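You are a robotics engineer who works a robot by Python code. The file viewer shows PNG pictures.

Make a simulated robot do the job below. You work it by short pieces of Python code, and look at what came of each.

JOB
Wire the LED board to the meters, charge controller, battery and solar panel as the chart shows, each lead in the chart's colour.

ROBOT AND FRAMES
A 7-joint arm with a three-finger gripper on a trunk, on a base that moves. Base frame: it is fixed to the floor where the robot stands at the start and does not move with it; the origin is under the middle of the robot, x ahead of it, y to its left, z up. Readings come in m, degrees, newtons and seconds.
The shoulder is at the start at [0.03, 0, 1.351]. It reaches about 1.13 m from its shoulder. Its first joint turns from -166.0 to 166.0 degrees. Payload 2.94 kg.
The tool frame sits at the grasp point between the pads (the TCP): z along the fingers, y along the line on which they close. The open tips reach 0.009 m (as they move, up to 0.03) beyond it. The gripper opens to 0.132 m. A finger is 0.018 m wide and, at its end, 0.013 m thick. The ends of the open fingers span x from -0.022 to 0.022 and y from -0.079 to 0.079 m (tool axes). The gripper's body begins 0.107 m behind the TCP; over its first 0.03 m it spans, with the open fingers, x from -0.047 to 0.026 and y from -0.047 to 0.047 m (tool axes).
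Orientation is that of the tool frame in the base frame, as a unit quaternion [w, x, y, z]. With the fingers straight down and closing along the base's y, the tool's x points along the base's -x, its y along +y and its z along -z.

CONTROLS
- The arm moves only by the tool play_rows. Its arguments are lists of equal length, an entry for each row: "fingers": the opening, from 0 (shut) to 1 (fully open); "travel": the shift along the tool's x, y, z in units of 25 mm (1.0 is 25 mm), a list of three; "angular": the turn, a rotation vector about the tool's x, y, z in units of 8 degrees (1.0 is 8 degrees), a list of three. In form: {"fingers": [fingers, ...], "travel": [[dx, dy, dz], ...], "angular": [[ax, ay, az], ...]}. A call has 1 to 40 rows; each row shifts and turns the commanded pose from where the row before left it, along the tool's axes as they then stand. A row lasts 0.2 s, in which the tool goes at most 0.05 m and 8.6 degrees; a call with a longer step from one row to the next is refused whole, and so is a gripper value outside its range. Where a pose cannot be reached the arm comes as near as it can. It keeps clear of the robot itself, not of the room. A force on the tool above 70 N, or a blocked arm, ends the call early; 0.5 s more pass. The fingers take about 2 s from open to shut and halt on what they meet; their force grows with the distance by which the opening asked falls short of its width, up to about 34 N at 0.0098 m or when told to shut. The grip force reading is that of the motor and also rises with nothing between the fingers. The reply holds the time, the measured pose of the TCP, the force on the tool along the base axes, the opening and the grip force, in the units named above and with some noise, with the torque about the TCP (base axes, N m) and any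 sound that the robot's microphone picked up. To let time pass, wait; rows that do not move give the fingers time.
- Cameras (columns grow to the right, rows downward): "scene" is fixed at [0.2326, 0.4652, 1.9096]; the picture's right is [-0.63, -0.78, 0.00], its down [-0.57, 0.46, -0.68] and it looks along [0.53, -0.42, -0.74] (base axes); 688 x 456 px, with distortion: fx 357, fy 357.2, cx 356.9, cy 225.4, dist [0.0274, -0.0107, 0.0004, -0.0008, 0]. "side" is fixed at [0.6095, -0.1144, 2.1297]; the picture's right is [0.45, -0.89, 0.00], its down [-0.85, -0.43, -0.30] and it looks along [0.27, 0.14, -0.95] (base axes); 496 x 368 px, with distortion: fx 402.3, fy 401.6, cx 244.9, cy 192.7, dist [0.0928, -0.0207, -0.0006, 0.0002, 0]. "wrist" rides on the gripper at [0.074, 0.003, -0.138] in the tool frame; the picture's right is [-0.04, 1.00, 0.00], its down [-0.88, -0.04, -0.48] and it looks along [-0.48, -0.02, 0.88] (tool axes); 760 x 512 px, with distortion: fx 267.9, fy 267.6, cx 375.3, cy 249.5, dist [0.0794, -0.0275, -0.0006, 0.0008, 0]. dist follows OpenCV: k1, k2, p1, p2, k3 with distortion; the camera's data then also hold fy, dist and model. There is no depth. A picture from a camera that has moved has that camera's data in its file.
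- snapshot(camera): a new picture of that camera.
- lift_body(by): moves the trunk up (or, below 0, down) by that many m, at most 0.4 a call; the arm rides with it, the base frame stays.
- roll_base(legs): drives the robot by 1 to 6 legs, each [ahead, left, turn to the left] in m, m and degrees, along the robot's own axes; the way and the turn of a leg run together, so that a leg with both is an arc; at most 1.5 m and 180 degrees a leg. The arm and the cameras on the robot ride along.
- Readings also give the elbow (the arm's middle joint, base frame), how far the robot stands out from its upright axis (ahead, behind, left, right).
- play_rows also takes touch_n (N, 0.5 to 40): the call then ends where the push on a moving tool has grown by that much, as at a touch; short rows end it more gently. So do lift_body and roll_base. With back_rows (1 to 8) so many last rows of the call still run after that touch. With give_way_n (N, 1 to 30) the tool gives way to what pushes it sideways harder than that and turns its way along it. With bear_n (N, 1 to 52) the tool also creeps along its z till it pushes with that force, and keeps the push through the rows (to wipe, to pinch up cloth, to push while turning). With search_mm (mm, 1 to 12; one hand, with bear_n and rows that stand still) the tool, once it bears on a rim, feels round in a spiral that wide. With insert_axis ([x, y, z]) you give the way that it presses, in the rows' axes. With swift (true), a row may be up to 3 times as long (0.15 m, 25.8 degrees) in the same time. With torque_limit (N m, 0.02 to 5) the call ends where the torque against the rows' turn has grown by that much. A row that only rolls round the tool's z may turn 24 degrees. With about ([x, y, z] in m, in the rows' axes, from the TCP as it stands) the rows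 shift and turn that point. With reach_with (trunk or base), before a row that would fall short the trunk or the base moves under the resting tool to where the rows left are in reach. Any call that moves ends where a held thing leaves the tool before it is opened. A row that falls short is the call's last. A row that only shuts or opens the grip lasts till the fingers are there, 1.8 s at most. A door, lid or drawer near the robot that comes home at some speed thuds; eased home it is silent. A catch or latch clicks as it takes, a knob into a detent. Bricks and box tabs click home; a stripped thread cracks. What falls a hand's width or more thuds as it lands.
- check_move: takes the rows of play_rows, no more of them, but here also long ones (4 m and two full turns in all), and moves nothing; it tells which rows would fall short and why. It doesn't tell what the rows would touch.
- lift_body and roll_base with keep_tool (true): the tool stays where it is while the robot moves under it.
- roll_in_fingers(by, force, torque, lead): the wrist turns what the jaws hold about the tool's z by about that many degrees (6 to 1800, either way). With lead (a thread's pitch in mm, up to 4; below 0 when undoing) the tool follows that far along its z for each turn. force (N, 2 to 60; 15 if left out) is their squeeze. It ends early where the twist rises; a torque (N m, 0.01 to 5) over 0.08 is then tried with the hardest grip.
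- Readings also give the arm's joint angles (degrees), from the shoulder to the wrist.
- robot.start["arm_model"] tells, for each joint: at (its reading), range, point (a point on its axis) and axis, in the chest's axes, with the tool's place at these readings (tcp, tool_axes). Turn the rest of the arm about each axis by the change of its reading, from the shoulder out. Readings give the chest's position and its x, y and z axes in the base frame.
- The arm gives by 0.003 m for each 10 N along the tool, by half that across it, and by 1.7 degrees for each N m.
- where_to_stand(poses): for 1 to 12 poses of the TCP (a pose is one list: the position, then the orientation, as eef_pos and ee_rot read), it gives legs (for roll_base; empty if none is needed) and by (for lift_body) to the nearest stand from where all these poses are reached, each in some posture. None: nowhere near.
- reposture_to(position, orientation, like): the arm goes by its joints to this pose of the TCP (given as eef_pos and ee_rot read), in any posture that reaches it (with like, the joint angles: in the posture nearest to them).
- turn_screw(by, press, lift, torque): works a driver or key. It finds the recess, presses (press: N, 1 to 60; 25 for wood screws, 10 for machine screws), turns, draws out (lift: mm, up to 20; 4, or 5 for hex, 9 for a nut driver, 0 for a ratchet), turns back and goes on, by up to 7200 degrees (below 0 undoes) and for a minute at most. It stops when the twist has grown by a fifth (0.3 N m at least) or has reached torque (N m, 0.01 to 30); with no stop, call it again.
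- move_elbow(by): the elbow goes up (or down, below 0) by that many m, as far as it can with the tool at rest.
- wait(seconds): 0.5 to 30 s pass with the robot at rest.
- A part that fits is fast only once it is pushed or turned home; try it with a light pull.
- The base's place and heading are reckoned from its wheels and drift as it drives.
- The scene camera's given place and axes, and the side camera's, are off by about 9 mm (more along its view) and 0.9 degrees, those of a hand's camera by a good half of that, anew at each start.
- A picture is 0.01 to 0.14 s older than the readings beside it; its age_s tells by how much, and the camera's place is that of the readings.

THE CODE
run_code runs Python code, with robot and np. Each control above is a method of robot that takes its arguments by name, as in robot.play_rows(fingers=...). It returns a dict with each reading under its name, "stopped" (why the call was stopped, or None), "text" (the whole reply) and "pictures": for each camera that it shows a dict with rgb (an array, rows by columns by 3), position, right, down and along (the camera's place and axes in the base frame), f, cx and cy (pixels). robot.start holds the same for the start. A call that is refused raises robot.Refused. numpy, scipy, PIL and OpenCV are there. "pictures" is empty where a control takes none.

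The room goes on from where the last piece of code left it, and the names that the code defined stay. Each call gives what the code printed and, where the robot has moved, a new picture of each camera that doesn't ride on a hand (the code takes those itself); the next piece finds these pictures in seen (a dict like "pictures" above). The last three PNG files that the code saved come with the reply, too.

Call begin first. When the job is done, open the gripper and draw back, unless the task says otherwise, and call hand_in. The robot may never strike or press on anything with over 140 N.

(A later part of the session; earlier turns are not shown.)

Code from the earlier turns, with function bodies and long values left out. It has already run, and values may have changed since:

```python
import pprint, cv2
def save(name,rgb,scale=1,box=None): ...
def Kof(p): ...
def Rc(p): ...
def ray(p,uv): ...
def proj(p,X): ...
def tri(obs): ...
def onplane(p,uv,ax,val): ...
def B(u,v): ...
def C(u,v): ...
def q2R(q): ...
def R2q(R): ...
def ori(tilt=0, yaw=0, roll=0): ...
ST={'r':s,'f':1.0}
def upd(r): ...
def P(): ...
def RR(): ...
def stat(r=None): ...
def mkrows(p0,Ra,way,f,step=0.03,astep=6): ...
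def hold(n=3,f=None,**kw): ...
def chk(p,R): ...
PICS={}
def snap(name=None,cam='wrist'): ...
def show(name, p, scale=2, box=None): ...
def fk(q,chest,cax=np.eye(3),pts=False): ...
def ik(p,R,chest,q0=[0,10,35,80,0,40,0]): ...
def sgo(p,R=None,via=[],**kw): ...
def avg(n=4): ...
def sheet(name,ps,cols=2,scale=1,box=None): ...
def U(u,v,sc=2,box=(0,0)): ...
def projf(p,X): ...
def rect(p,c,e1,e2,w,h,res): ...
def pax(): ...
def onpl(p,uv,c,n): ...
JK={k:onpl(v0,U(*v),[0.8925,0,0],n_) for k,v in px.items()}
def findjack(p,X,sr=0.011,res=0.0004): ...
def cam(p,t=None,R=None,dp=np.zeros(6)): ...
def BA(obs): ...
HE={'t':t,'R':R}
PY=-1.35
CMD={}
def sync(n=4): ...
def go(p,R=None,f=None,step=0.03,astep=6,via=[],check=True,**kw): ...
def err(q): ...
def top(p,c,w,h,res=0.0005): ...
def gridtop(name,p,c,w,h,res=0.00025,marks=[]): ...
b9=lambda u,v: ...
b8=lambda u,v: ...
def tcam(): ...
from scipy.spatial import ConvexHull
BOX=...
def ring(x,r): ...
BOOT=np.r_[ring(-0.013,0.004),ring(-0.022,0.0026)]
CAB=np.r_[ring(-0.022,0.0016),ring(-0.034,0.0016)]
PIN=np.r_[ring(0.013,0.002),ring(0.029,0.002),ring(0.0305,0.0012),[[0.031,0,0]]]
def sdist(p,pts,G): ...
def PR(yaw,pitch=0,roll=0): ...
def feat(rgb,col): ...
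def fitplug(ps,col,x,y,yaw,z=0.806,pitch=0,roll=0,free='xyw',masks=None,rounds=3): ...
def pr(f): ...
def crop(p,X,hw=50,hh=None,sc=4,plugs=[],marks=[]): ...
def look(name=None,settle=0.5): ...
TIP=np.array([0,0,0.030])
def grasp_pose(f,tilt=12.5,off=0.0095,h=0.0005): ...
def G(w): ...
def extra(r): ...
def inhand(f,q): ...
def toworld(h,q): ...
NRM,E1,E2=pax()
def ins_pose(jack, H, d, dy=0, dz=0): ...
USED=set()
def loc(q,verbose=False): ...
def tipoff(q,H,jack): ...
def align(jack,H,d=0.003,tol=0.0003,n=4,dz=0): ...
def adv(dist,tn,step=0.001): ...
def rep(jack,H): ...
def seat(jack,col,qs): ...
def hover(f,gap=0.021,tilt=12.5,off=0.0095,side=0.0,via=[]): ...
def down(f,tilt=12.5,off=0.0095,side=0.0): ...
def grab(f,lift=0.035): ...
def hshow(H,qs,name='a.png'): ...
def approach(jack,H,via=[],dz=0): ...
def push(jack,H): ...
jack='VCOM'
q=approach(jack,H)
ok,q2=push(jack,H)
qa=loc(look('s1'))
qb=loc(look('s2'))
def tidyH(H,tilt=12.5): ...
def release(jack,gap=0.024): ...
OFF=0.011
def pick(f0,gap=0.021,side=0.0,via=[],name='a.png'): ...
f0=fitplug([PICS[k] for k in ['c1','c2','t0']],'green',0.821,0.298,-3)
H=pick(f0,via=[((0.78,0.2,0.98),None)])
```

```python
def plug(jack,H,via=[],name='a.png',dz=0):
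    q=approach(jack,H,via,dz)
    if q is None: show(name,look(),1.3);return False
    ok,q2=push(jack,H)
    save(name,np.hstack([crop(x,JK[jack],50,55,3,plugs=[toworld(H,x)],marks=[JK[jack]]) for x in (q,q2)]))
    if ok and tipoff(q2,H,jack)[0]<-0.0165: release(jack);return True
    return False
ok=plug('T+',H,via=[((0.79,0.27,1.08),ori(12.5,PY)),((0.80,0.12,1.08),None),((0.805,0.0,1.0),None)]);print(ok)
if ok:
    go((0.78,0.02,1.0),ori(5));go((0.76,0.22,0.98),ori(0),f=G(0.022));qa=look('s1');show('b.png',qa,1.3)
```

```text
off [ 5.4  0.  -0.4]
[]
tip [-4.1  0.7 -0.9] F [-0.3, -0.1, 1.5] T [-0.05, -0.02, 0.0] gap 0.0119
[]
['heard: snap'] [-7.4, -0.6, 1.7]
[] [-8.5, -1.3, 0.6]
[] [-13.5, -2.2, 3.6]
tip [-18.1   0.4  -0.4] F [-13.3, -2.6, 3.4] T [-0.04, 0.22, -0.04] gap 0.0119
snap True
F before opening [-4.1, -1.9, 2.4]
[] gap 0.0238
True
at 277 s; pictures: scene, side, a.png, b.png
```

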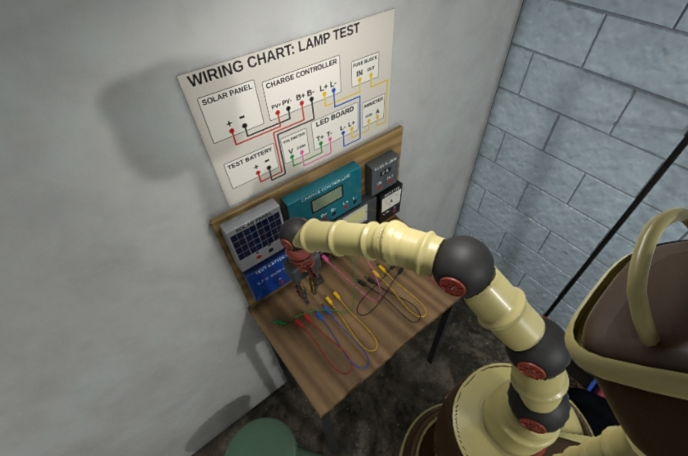

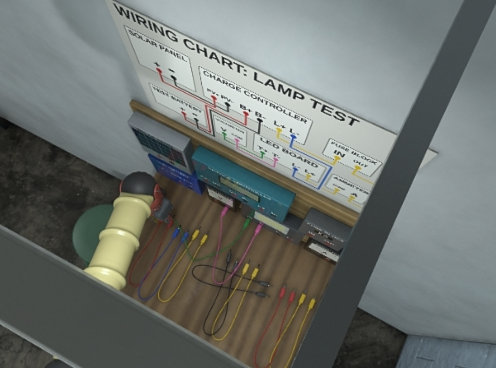

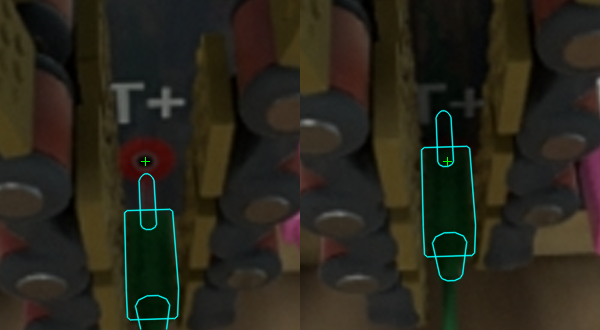

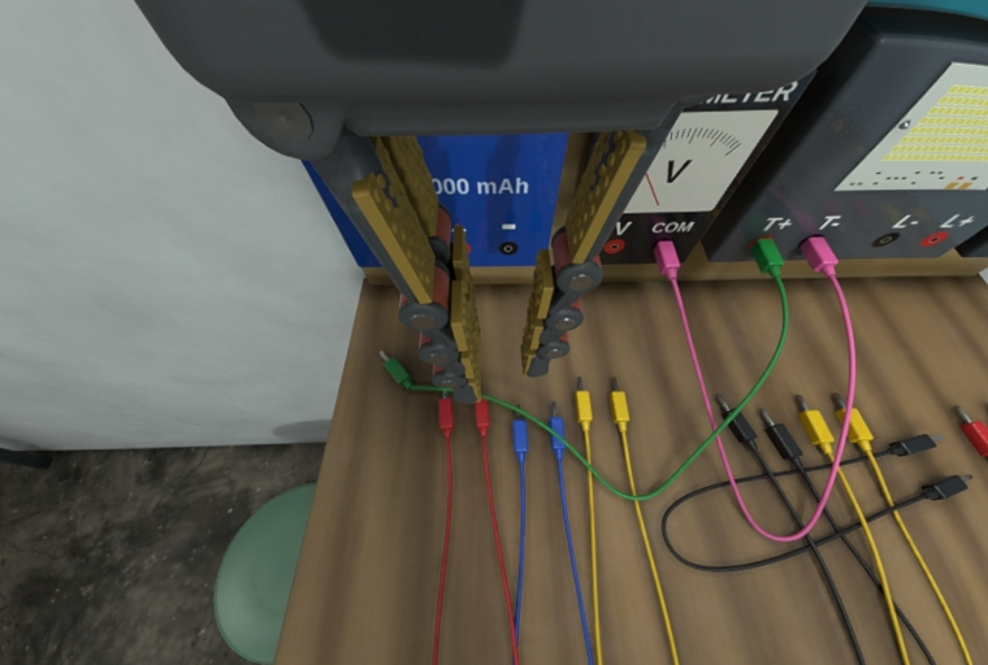

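```python
def guess(q,col,uvc,uvt,sc=1.3):
    c=onplane(q,U(*uvc,sc),2,0.807);t=onplane(q,U(*uvt,sc),2,0.806)
    return dict(col=col,c=c,yaw=float(np.degrees(np.arctan2(t[1]-c[1],t[0]-c[0]))))
def survey(g,qs=[],dists=(0.0,),free='xywzp',name='a.png',hw=45):
    qs=list(qs)
    f=fitplug(qs,g['col'],*g['c'][:2],g['yaw'],rounds=3);pr(f)
    f3=fitplug(qs,g['col'],*f['c'][:2],f['yaw'],free=free,rounds=3);pr(f3)
    save(name,np.hstack([crop(x,f['c'],hw,hw,4,plugs=[f]) for x in qs]));return f
g=guess(qa,'green',(396,371),(381,351));print(g)
go((0.80,0.305,0.92),ori(12.5,g['yaw']));qb=look('s2')
f0=survey(g,[qa,qb])
```

```text
{'col': 'green', 'c': array([0.8261, 0.32  , 0.807 ]), 'yaw': 37.00507068191043}
green [0.8246 0.3191 0.806 ] yaw 41.1 pitch 0.0 roll 0.0 rms 0.17 grow -0.12
green [0.8344 0.3255 0.7858] yaw 41.3 pitch 9.9 roll 0.0 rms 0.15 grow 0.27
at 279 s; pictures: scene, side, a.png
```

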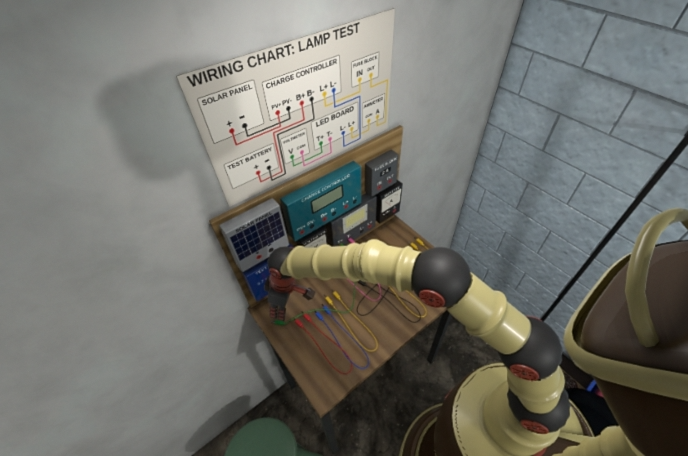

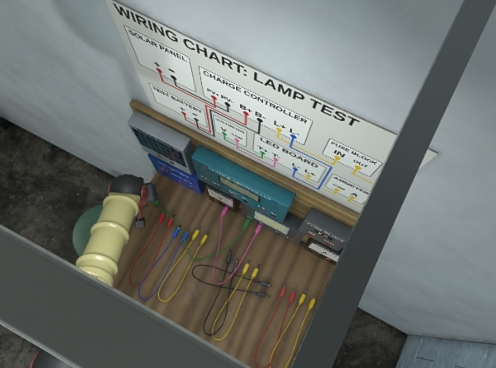

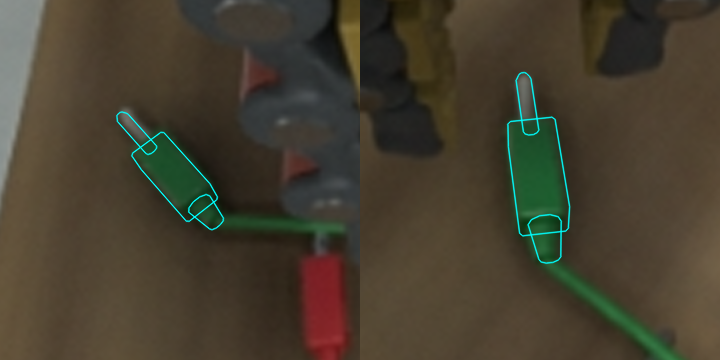

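```python
H=pick(f0,name='c.png')
if H:
    ok=plug('V',H,via=[((0.80,0.28,1.02),ori(12.5,20)),((0.81,0.13,1.02),ori(12.5,PY))]);print(ok)
    if ok:
        go((0.78,0.12,1.0),ori(5));go((0.76,-0.15,0.98),ori(0),f=G(0.022));qa=look('s1');show('b.png',qa,1.3)
```

```text
green [0.8244 0.3194 0.806 ] yaw 40.5 pitch 0.0 roll 0.0 rms 0.13 grow 0.00
touch dz mm -1.6 F [1.0, 0.0, 0.3]
green [0.8249 0.3192 0.806 ] yaw 40.8 pitch 0.0 roll 0.0 rms 0.16 grow -0.36
in hand [-9.   0.9 31. ] axis [-0.975  0.005  0.223] gap 0.0119 gf 33.9
tidy [-8.9  0.7 30.8]
off [3.8 1.6 1.3]
off [ 4.3  0.2 -0.3]
[]
tip [-5.5  0.6 -0.2] F [-1.0, -2.0, 1.3] T [-0.04, -0.06, -0.05] gap 0.0119
[]
['heard: snap'] [-6.4, 1.6, 2.9]
[] [-8.8, 0.3, 3.3]
[] [-9.9, -1.3, 4.7]
[] [-15.3, -0.2, 4.5]
tip [-16.9   0.5  -0.4] F [-16.1, 0.0, 4.9] T [-0.01, 0.28, 0.01] gap 0.0119
snap True
F before opening [-0.8, -1.8, 3.0]
[] gap 0.0234
True
at 339 s; pictures: scene, side, c.png, a.png, b.png
```

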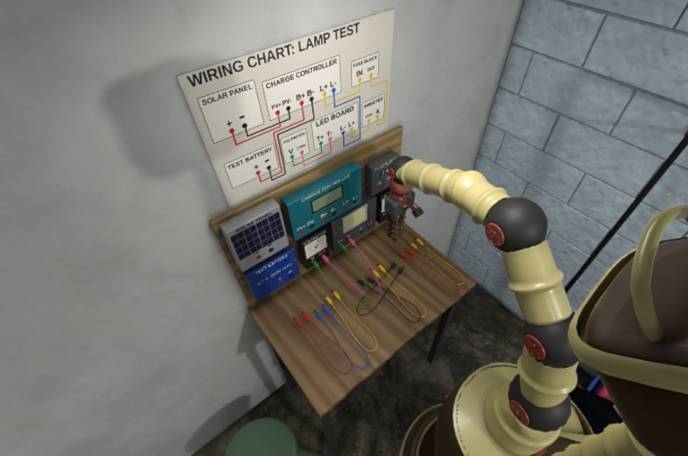

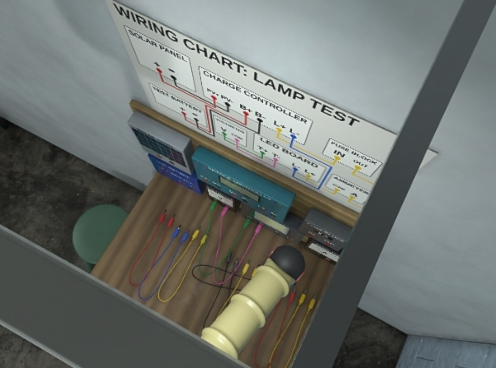

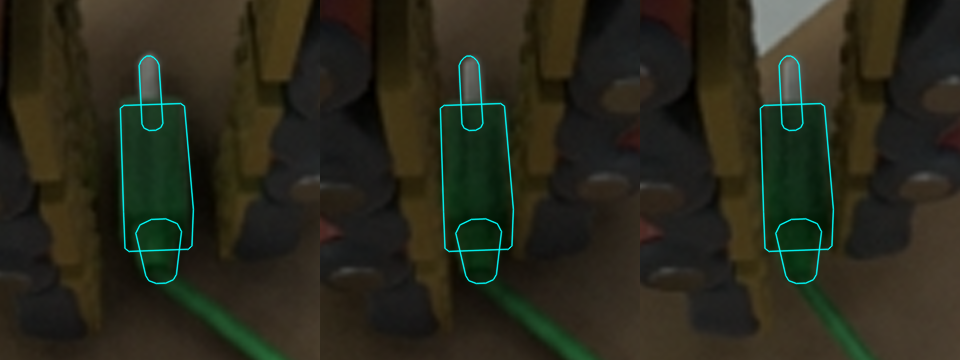

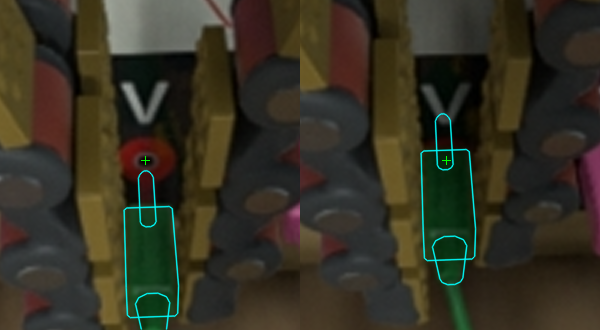

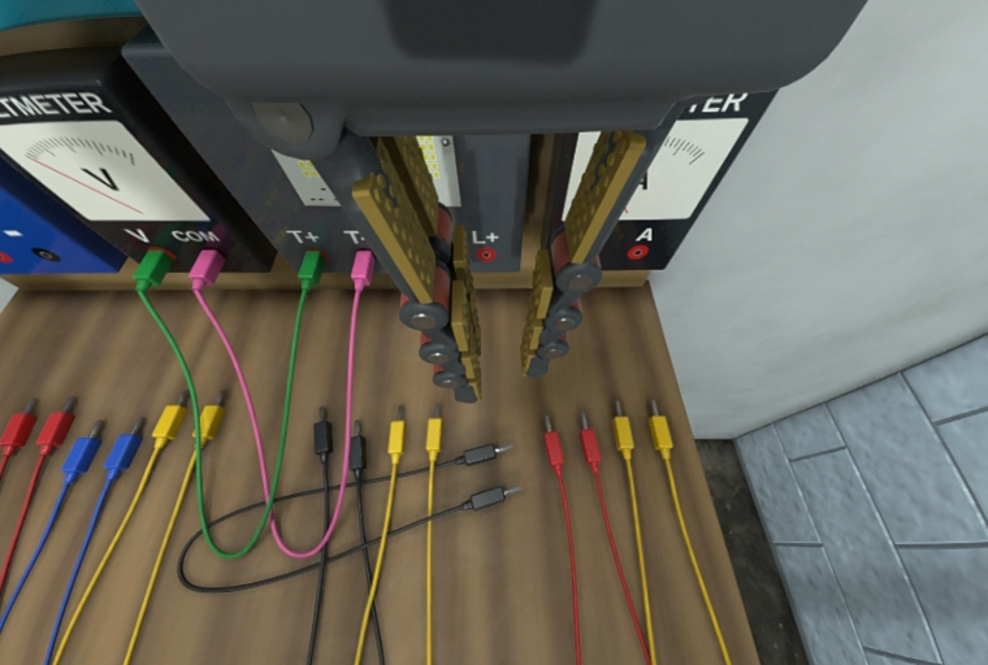

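```python
go((0.755,-0.075,0.90),ori(0),f=G(0.022));qb=look('s2')
y2r=fitplug([qa,qb],'yellow',0.7587,-0.0893,-1);pr(y2r)
gridtop('a.png',qa,(0.745,-0.06,0.806),0.22,0.13,0.0002)
show('b.png',qb,2,(200,180,560,420))
```

```text
yellow [ 0.7587 -0.0891  0.806 ] yaw -0.6 pitch 0.0 roll 0.0 rms 0.15 grow 0.73
at 340 s; pictures: scene, side, a.png, b.png
```

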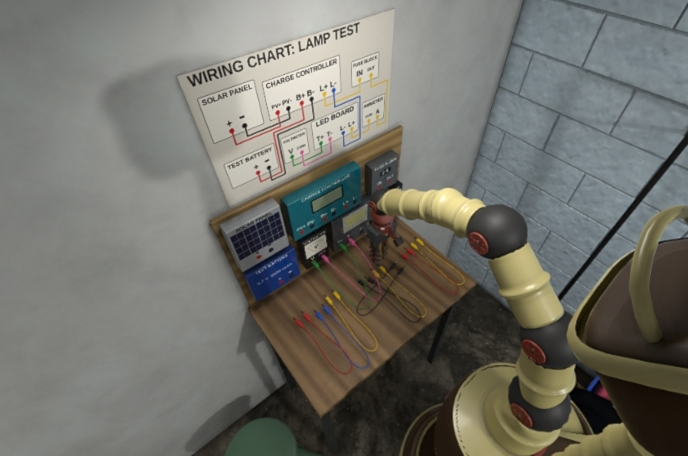

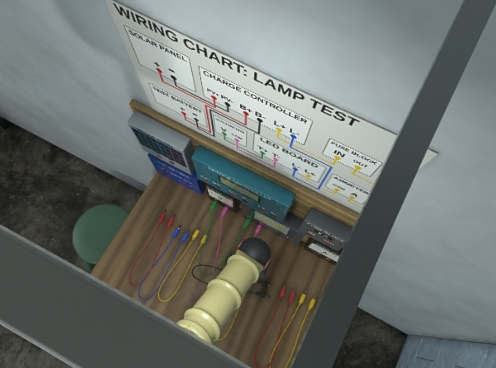

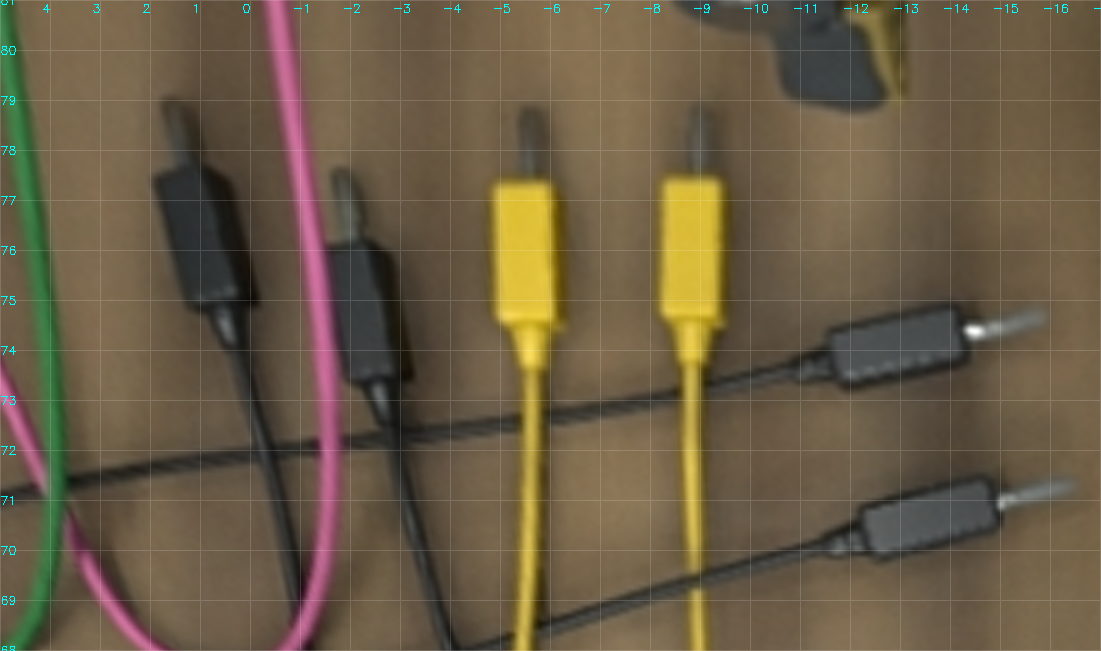

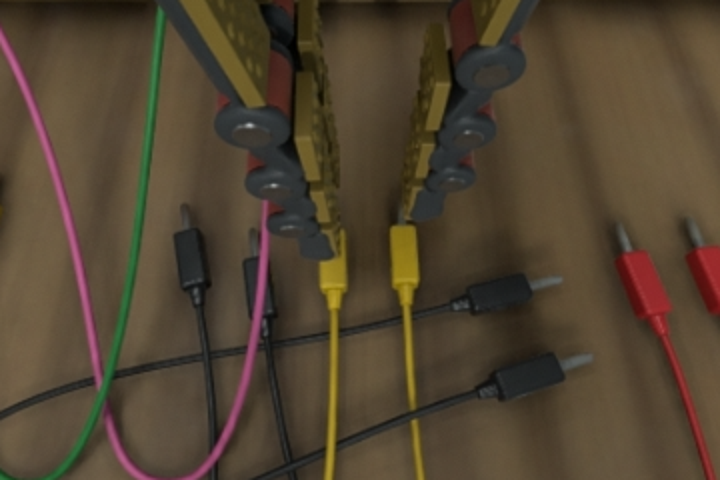

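```python
def slide(f0,xy,yaw=None,gap=0.021,off=0.0,side=0.0,lift=0.004,via=[],tilt=0.0,pre=[]):
    f,q=hover(f0,gap,tilt=tilt,off=off,side=side,via=pre)
    if np.linalg.norm(f['c']-f0['c'])>0.005 or abs(f['yaw']-f0['yaw'])>6: print('plug not where expected');save('a.png',crop(q,f['c'],80,60,5,plugs=[f]));return None
    dz,q2=down(f,tilt=tilt,off=off,side=side)
    if dz>0.005: save('a.png',crop(q2,f['c'],80,60,5,plugs=[f]));return None
    go(CMD['p']+[0,0,0.001]);hold(1,f=G(0.007));hold(2);print('gap',ST['r']['finger_gap'])
    z0=CMD['p'][2];yaw=f['yaw'] if yaw is None else yaw
    f2=dict(f,c=np.array([xy[0],xy[1],0.806]),yaw=yaw,R=PR(yaw));gp,gR=grasp_pose(f2,tilt,off)
    go(CMD['p']+[0,0,lift],step=0.01)
    go([gp[0],gp[1],z0+lift],gR,step=0.008,via=via,touch_n=5)
    go([gp[0],gp[1],z0+0.0005],step=0.004,touch_n=4)
    hold(1,f=G(gap));hold(2);go(CMD['p']+[0,0,0.04],step=0.008)
    q=look('sl');f3=fitplug([q],f['col'],xy[0],xy[1],yaw);pr(f3);return f3
f0=slide(y2r,(0.792,-0.100),-8,off=-0.003)
if f0: show('b.png',PICS['sl'],2,(200,180,560,420))
```

```text
yellow [ 0.7578 -0.0884  0.806 ] yaw 0.4 pitch 0.0 roll 0.0 rms 0.19 grow 0.66
touch dz mm -0.6 F [0.6, 0.6, -0.1]
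gap 0.012
yellow [ 0.7929 -0.0953  0.806 ] yaw -5.0 pitch 0.0 roll 0.0 rms 0.19 grow 0.65
at 359 s; pictures: scene, side, b.png
```

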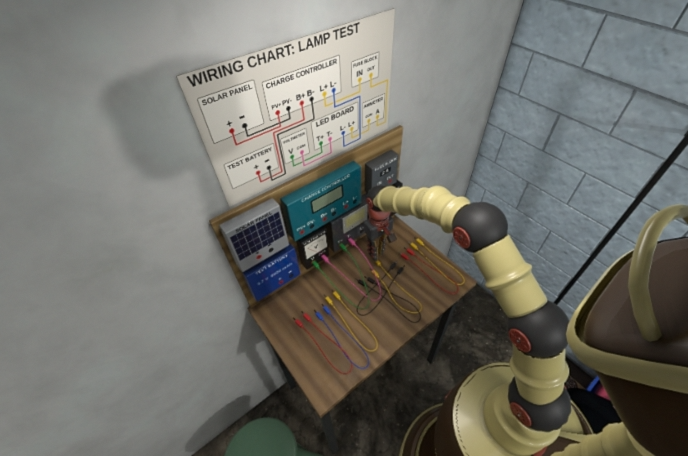

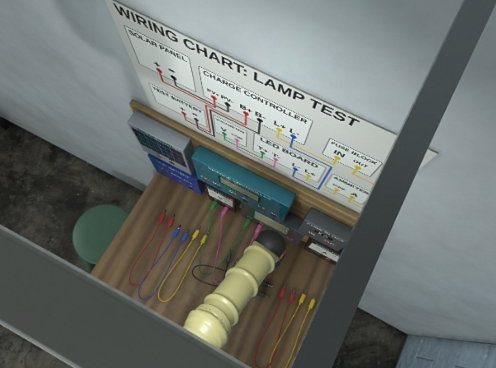

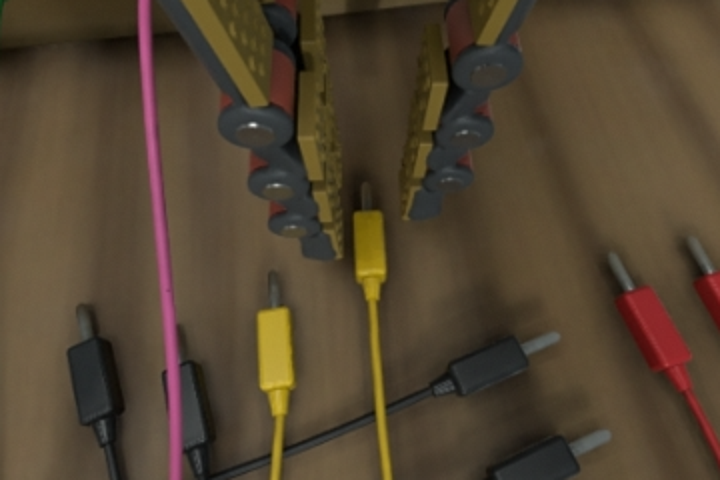

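```python
H=pick(f0,name='c.png')
if H:
    ok=plug('ACOM',H,via=[((0.805,-0.13,0.92),ori(12.5,PY))]);print(ok)
    if ok:
        go((0.78,-0.22,1.0),ori(5));go((0.76,-0.11,0.97),ori(0),f=G(0.022));qa=look('s1');show('b.png',qa,1.3)
```

```text
yellow [ 0.7908 -0.0965  0.806 ] yaw -7.9 pitch 0.0 roll 0.0 rms 0.21 grow 0.66
touch dz mm -1.6 F [0.0, 0.3, -0.6]
yellow [ 0.7912 -0.0941  0.806 ] yaw -6.7 pitch 0.0 roll 0.0 rms 0.28 grow 0.02
in hand [-11.5   0.5  30.2] axis [-0.975  0.021  0.219] gap 0.0121 gf 33.7
tidy [-11.6   0.5  30.5]
off [3.7 1.5 0.5]
off [ 4.9  0.5 -0.5]
[]
tip [-4.6  0.7  0.4] F [0.4, -0.5, 1.4] T [0.01, 0.01, -0.01] gap 0.0121
[]
[] [-15.5, -1.1, 2.1]
tip [-13.7   0.4  -0.1] F [-15.0, -1.0, 2.9] T [-0.05, 0.18, -0.05] gap 0.0121
snap False
False
at 394 s; pictures: scene, side, c.png, a.png
```

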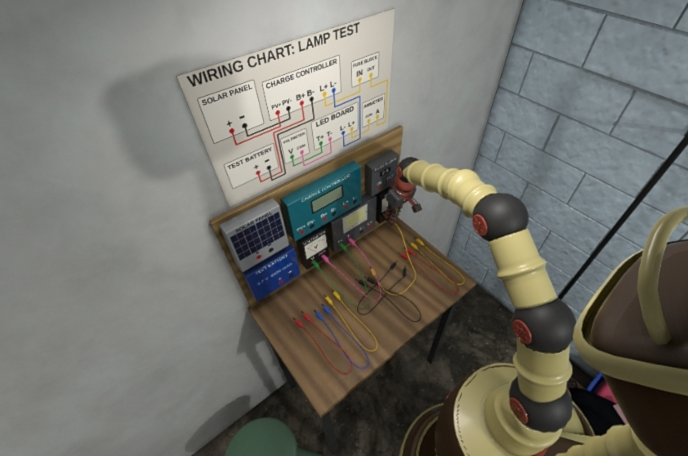

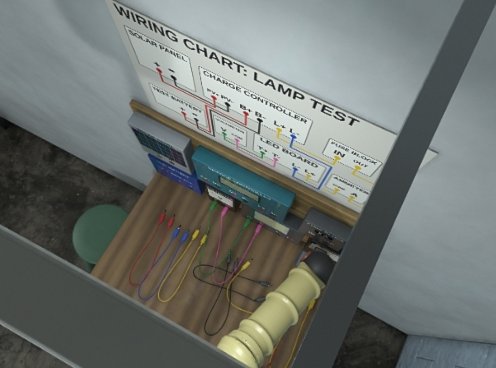

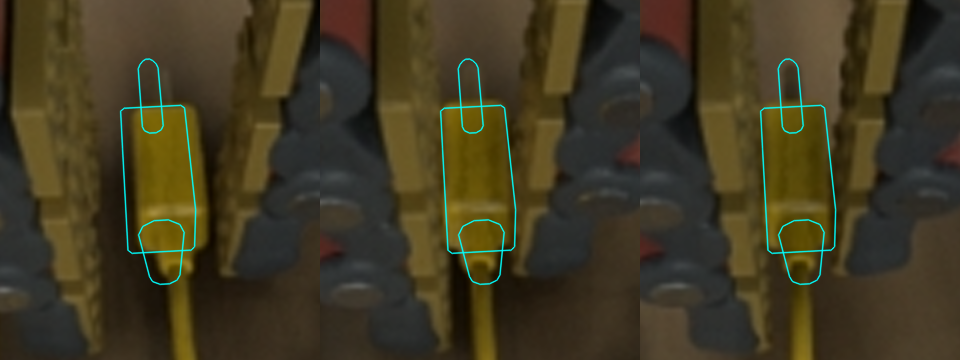

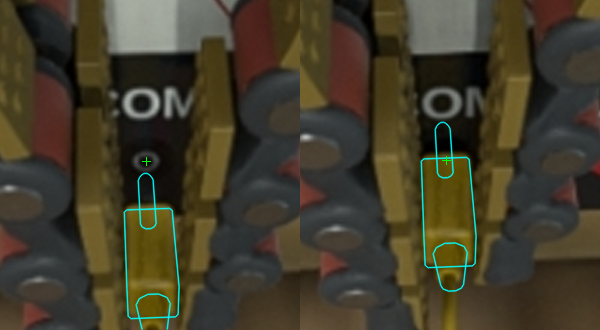

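```python
jack='ACOM'
for i in range(5):
    r=adv(0.0012,10);e=extra(r);print(e);q=rep(jack,H)
    if ST['r']['ft_force'][0]<-23 or any('snap' in x for x in e): break
save('a.png',crop(q,JK[jack],50,55,4,plugs=[toworld(H,q)],marks=[JK[jack]]))
```

```text
[]
tip [-16.1   0.7  -0.5] F [-14.2, 0.4, 1.9] T [-0.02, 0.17, 0.02] gap 0.0121
['heard: snap']
tip [-17.7   0.7  -0.6] F [-12.7, 0.6, 2.1] T [0.03, 0.16, 0.04] gap 0.0121
at 398 s; pictures: scene, side, a.png
```

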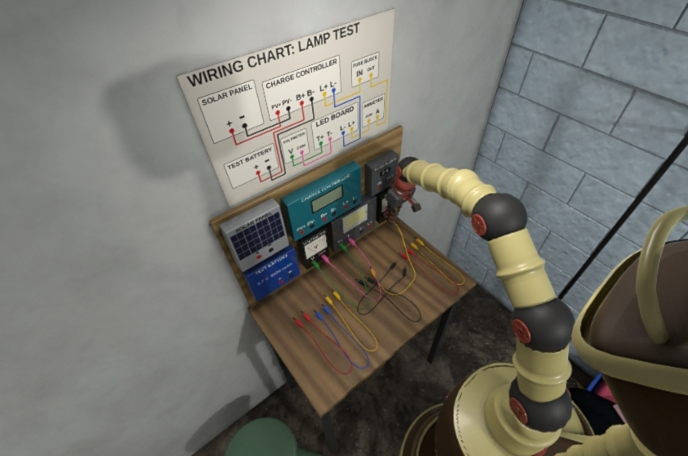

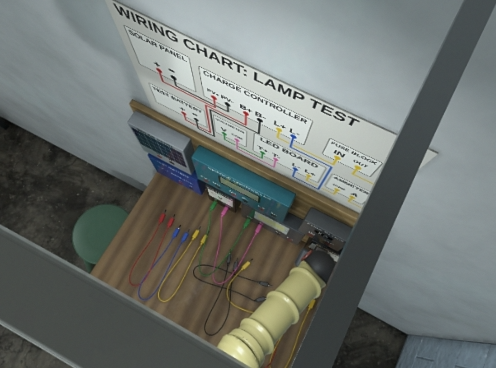

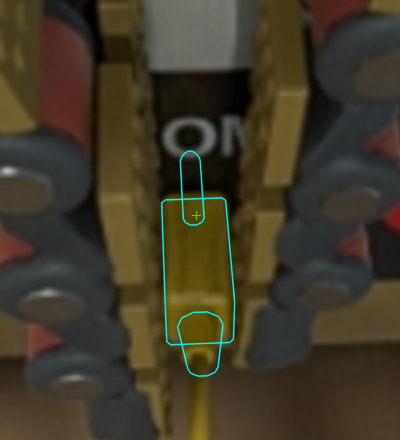

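```python
def seatin(jack,H,snapd=False,base=None):
    log=[]
    for i in range(12):
        r=adv(0.0012,10);snapd|='snap' in r['text']
        r=upd(robot.wait(seconds=0.6));snapd|='snap' in r['text'];F=-r['ft_force'][0];log.append((F,int(snapd)))
        if snapd and base is None: base=min(F,log[-2][0] if len(log)>1 else F)
        if (snapd and F>max(base+6,13)) or F>25: break
    print(log);q=rep(jack,H);return snapd,q
def push(jack,H):
    r=adv(0.009,5);q=rep(jack,H);o=tipoff(q,H,jack)
    if o[0]>-0.0028: print('NOT IN');return False,q
    r=adv(o[0]+0.0155+0.0015,18);snapd='snap' in r['text']
    return seatin(jack,H,snapd)
def grab(f,lift=0.035):
    go(CMD['p']+[0,0,0.0004]);hold(1,f=G(0.007));hold(1,f=0);hold(2);qb=look('g2')
    # the pads fix y and yaw; find the place along the axis from the strip between them
    yv=qb['R'][:,1];a=np.cross(yv,[0,0,1]);a/=np.linalg.norm(a);Rp=np.c_[a,np.cross([0,0,1],a),[0,0,1]]
    c=f['c']+yv*(0.0005-(f['c']-qb['P'])@yv);c[2]=0.806
    pts=np.array([c+a*u+yv*v+[0,0,0.005] for u in np.arange(-0.034,0.024,0.0004) for v in np.arange(-0.004,0.0041,0.0008)])
    uv=projf(qb,pts).astype(np.float32);F=cv2.remap(feat(qb['rgb'],f['col']),uv[None,:,0],uv[None,:,1],cv2.INTER_LINEAR)[0]
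    best=[]
    for sft in np.arange(-0.005,0.0051,0.0002):
        d=np.min([sdist(qb,S_@Rp.T+c+a*sft,uv) for S_ in (BOX,BOOT,CAB)],0);m=1/(1+np.exp(d/0.7))
        best.append((np.corrcoef(m,F)[0,1],sft))
    cc,sft=max(best);fb=dict(f,c=c+a*sft,R=Rp);H=inhand(fb,qb)
    print('in hand',np.round(H['c']*1000,1),'shift %.1f corr %.2f'%(sft*1000,cc),'gap',ST['r']['finger_gap'],'gf',ST['r']['grip_force'])
    go(CMD['p']+[0,0,lift],step=0.006,touch_n=5);qc=look('g3')
    return H,[qb,qc]
ok,q=seatin(jack,H,True,12.7)
release(jack)
go((0.78,-0.22,1.0),ori(5));go((0.76,-0.11,0.97),ori(0),f=G(0.022));qa=look('s1');show('b.png',qa,1.3)
```

```text
[(13.6, 1), (15.1, 1), (20.3, 1)]
tip [-17.9   0.6  -1. ] F [-20.8, 0.7, 1.7] T [0.03, 0.29, 0.11] gap 0.0121
F before opening [-2.5, -1.6, -0.6]
[] gap 0.0235
at 413 s; pictures: scene, side, b.png
```

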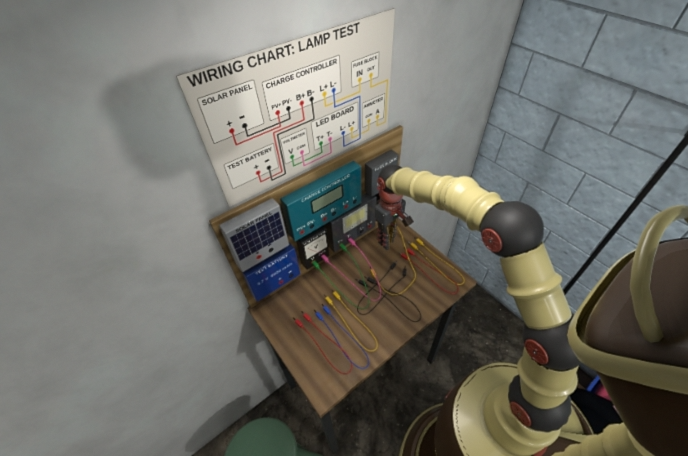

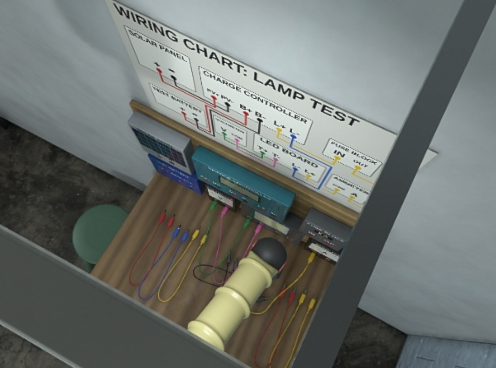

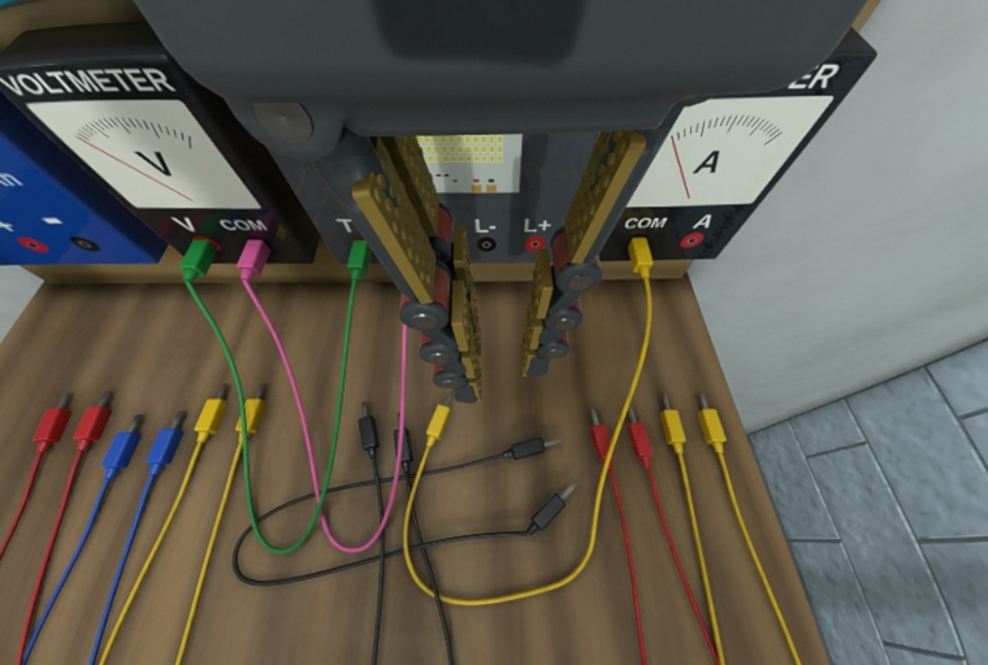

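```python
def footprint(f,gap=0.021,tilt=12.5,off=None,side=0):
    gp,gR=grasp_pose(f,tilt,OFF if off is None else off);gp=gp+PR(f['yaw'])[:,1]*side;g=gap/2
    polys=[[(-0.022,g),(0.022,g),(0.022,g+0.013),(-0.022,g+0.013)],[(-0.009,-g),(0.009,-g),(0.009,-g-0.013),(-0.009,-g-0.013)]]
    return [np.array([gp+gR@np.array([x,y,0.03]) for x,y in pl]) for pl in polys]
def fpview(qs,f,name='a.png',res=0.00025,w=0.13,h=0.12,**kw):
    ims=[]
    for q in qs:
        c=np.array([f['c'][0],f['c'][1],0.805]);im=gridtop(None,q,c,w,h,res)
        pix=lambda X:np.c_[(c[1]+w/2-X[:,1])/res,(c[0]+h/2-X[:,0])/res]
        for pl in footprint(f,**kw): cv2.polylines(im,[pix(pl).astype(np.int32)],True,(255,128,0),1)
        for S_ in (BOX,PIN):
            uv=pix(S_@f['R'].T+f['c']);cv2.polylines(im,[uv[ConvexHull(uv).vertices].astype(np.int32)],True,(0,255,255),1)
        ims.append(im)
    save(name,np.hstack(ims))
g=guess(qa,'yellow',(438,422),(450,396));print(g)
go((0.775,-0.07,0.93),ori(0,-10));qb=look('s2')
f0=fitplug([qa,qb],'yellow',*g['c'][:2],g['yaw']);pr(f0)
fpview([qa,qb],f0)
```

```text
{'col': 'yellow', 'c': array([ 0.7655, -0.053 ,  0.807 ]), 'yaw': -21.996568355540557}
yellow [ 0.7664 -0.052   0.806 ] yaw -19.8 pitch 0.0 roll 0.0 rms 0.16 grow 0.68
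at 414 s; pictures: scene, side, a.png
```

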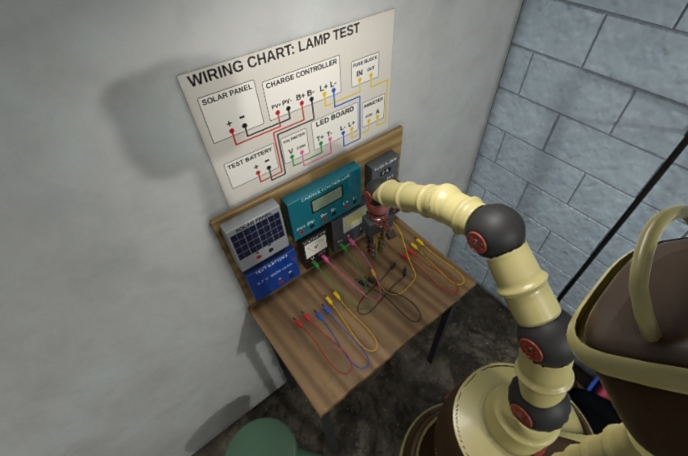

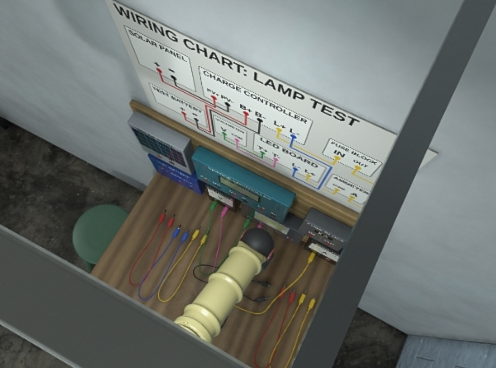

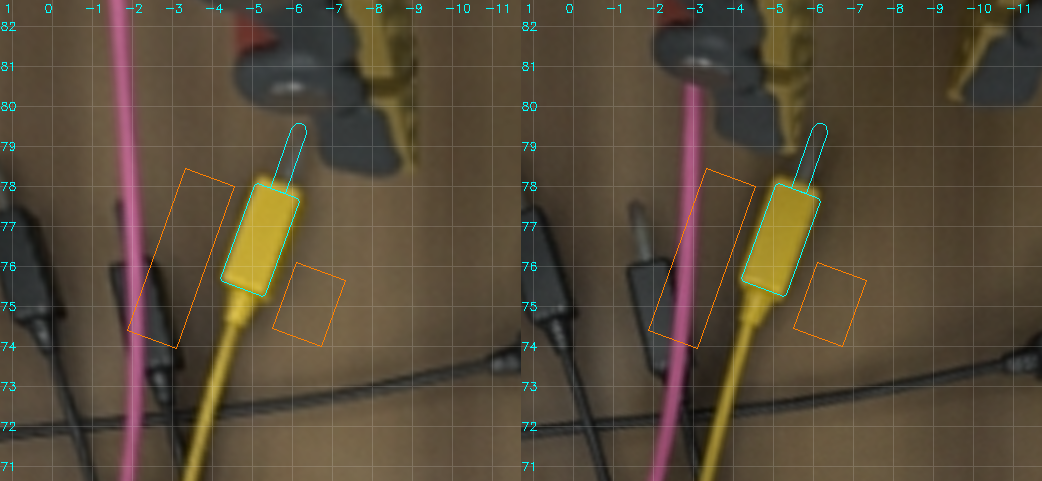

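```python
SW={'v':None}
def hover(f,gap=0.021,tilt=12.5,off=0.0095,side=0.0,via=[]):
    gp,gR=grasp_pose(f,tilt,off);lat=PR(f['yaw'])[:,1]*side
    if SW['v'] is None:
        go(gp+lat+[0,0,0.07],gR,f=G(gap),via=via);go(gp+lat+[0,0,0.028],step=0.008,touch_n=4)
    else:
        sw=np.array([*SW['v'],0]);SW['v']=None
        go(gp+lat+sw+[0,0,0.10],gR,f=G(gap),via=via);go(gp+lat+sw+[0,0,0.02],step=0.008,touch_n=4);go(gp+lat+[0,0,0.02],step=0.005,touch_n=4)
    q=look('h')
    f2=fitplug([q],f['col'],*f['c'][:2],f['yaw']);pr(f2)
    return f2,q
SW['v']=(0,-0.025)
f1=slide(f0,(0.797,-0.095),-15,gap=0.018,off=-0.009,side=-0.0007)
if f1: show('b.png',PICS['sl'],2,(200,180,560,420))
```

```text
yellow [ 0.7659 -0.0528  0.806 ] yaw -18.6 pitch 0.0 roll 0.0 rms 0.17 grow 0.71
touch dz mm -1.1 F [0.7, -0.3, -1.1]
gap 0.0122
yellow [ 0.7987 -0.0909  0.806 ] yaw -17.6 pitch 0.0 roll 0.0 rms 0.19 grow 0.96
at 436 s; pictures: scene, side, b.png
```

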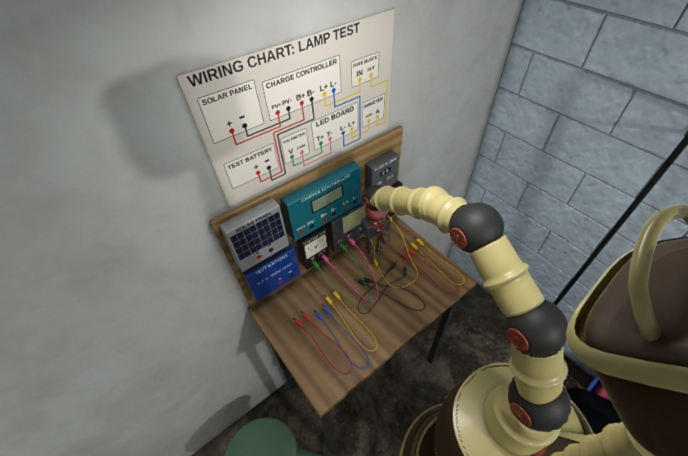

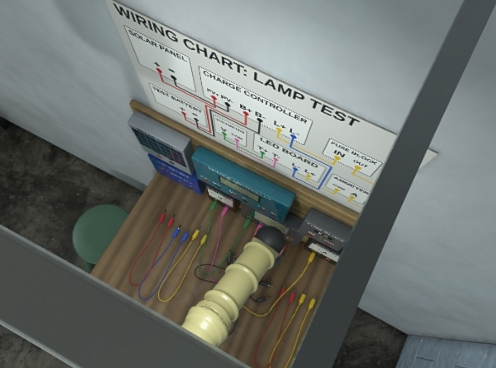

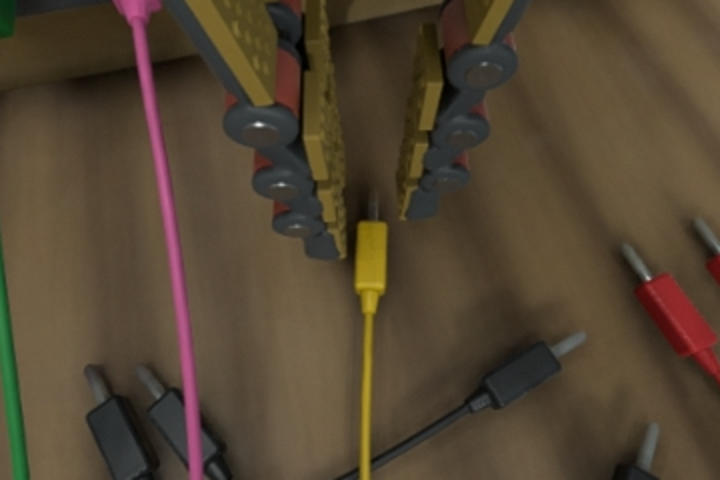

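```python
H=pick(f1,name='c.png')
if H:
    ok=plug('L+',H,via=[((0.79,-0.13,1.0),ori(12.5,PY))]);print(ok)
    if ok:
        go((0.78,-0.14,1.0),ori(5));go((0.76,-0.27,0.97),ori(0),f=G(0.022));qa=look('s1');show('b.png',qa,1.3)
```

```text
yellow [ 0.7956 -0.0918  0.806 ] yaw -18.1 pitch 0.0 roll 0.0 rms 0.20 grow 0.68
touch dz mm -1.2 F [-0.5, 0.7, 1.4]
in hand [-11.1   0.5  31.8] shift 0.8 corr 0.88 gap 0.012 gf 33.9
tidy [-10.9   0.5  31.6]
off [2.5 1.6 1.1]
off [ 5.1 -0.5  0.2]
tip [-3.9  0.7  0.2] F [0.7, 2.9, 0.0] T [0.03, 0.02, 0.13] gap 0.012
[(7.6, 1), (8.2, 1), (12.7, 1), (15.2, 1)]
tip [-17.    0.1  -0.9] F [-15.1, -0.2, 4.3] T [0.0, 0.25, 0.05] gap 0.012
F before opening [-3.1, 0.8, 0.3]
[] gap 0.0237
True
at 486 s; pictures: scene, side, c.png, a.png, b.png
```

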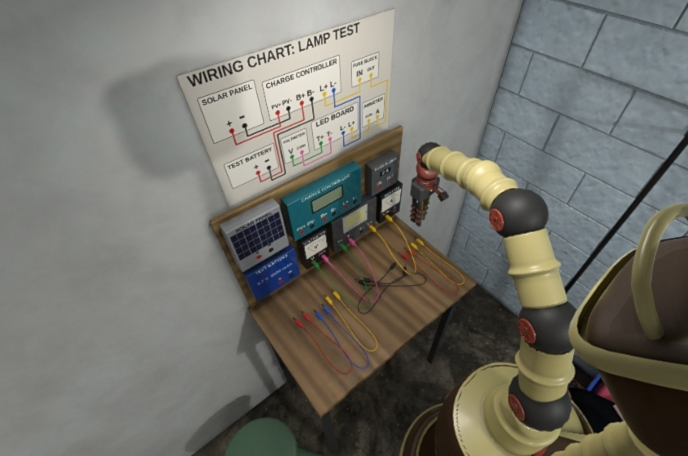

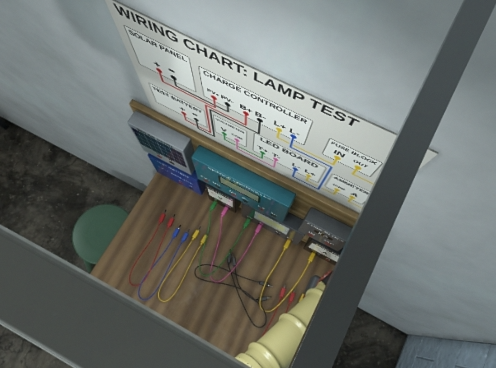

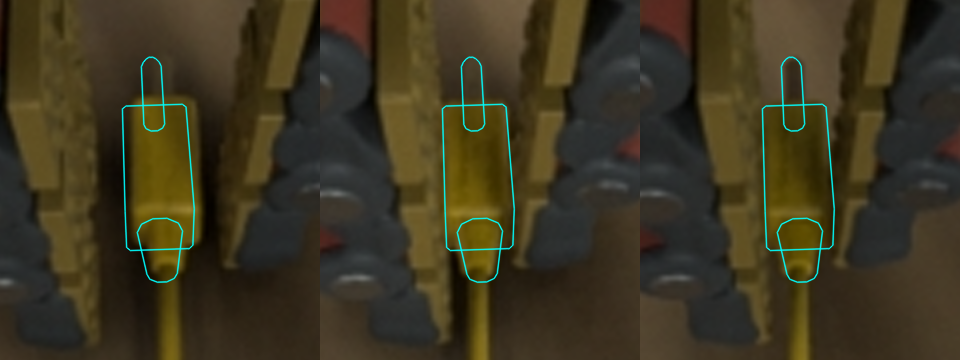

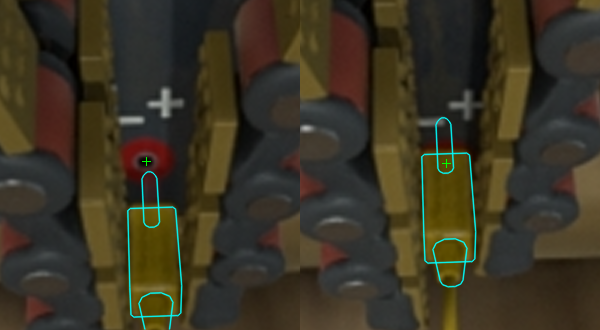

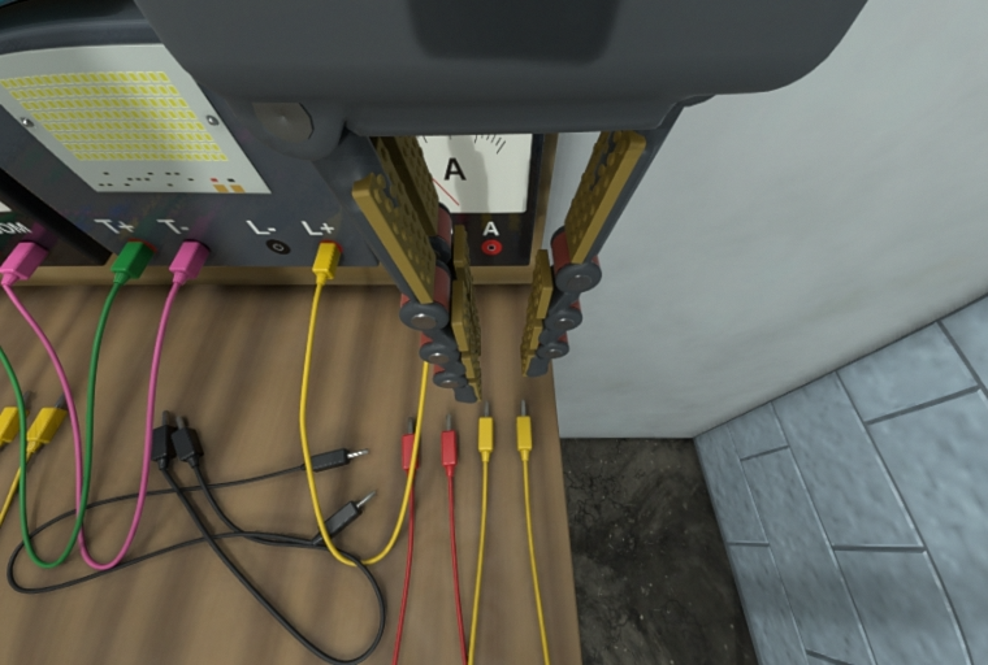

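```python
g=guess(qa,'yellow',(524,433),(522,402));f0=fitplug([qa,PICS['t3']],'yellow',*g['c'][:2],g['yaw']);pr(f0)
H=pick(f0,name='c.png')
if H:
    ok=plug('A',H,via=[((0.79,-0.28,0.94),ori(12.5,PY))]);print(ok)
    if ok:
        go((0.78,-0.27,1.0),ori(5));go((0.76,-0.27,0.97),ori(0),f=G(0.022));qa=look('s1');show('b.png',qa,1.3)
```

```text
yellow [ 0.7543 -0.2913  0.806 ] yaw -1.2 pitch 0.0 roll 0.0 rms 0.17 grow 0.43
yellow [ 0.7524 -0.2904  0.806 ] yaw -0.9 pitch 0.0 roll 0.0 rms 0.16 grow 0.48
touch dz mm -1.6 F [-0.1, -0.2, -0.1]
in hand [-11.2   0.5  30.7] shift 1.4 corr 0.89 gap 0.0119 gf 33.8
tidy [-11.2   0.5  30.8]
off [1.5 0.6 0. ]
off [3.5 0.8 0.9]
off [ 5.  -0.2 -0.3]
tip [-3.1  0.3  0. ] F [-1.4, -1.7, -1.4] T [-0.01, 0.04, -0.02] gap 0.0119
[(8.7, 1), (10.2, 1), (14.7, 1), (17.9, 1)]
tip [-16.9   0.4  -0.7] F [-17.9, 3.1, 2.9] T [0.08, 0.33, 0.11] gap 0.0119
F before opening [1.2, -0.8, -3.5]
[] gap 0.0236
True
at 534 s; pictures: scene, side, c.png, a.png, b.png
```

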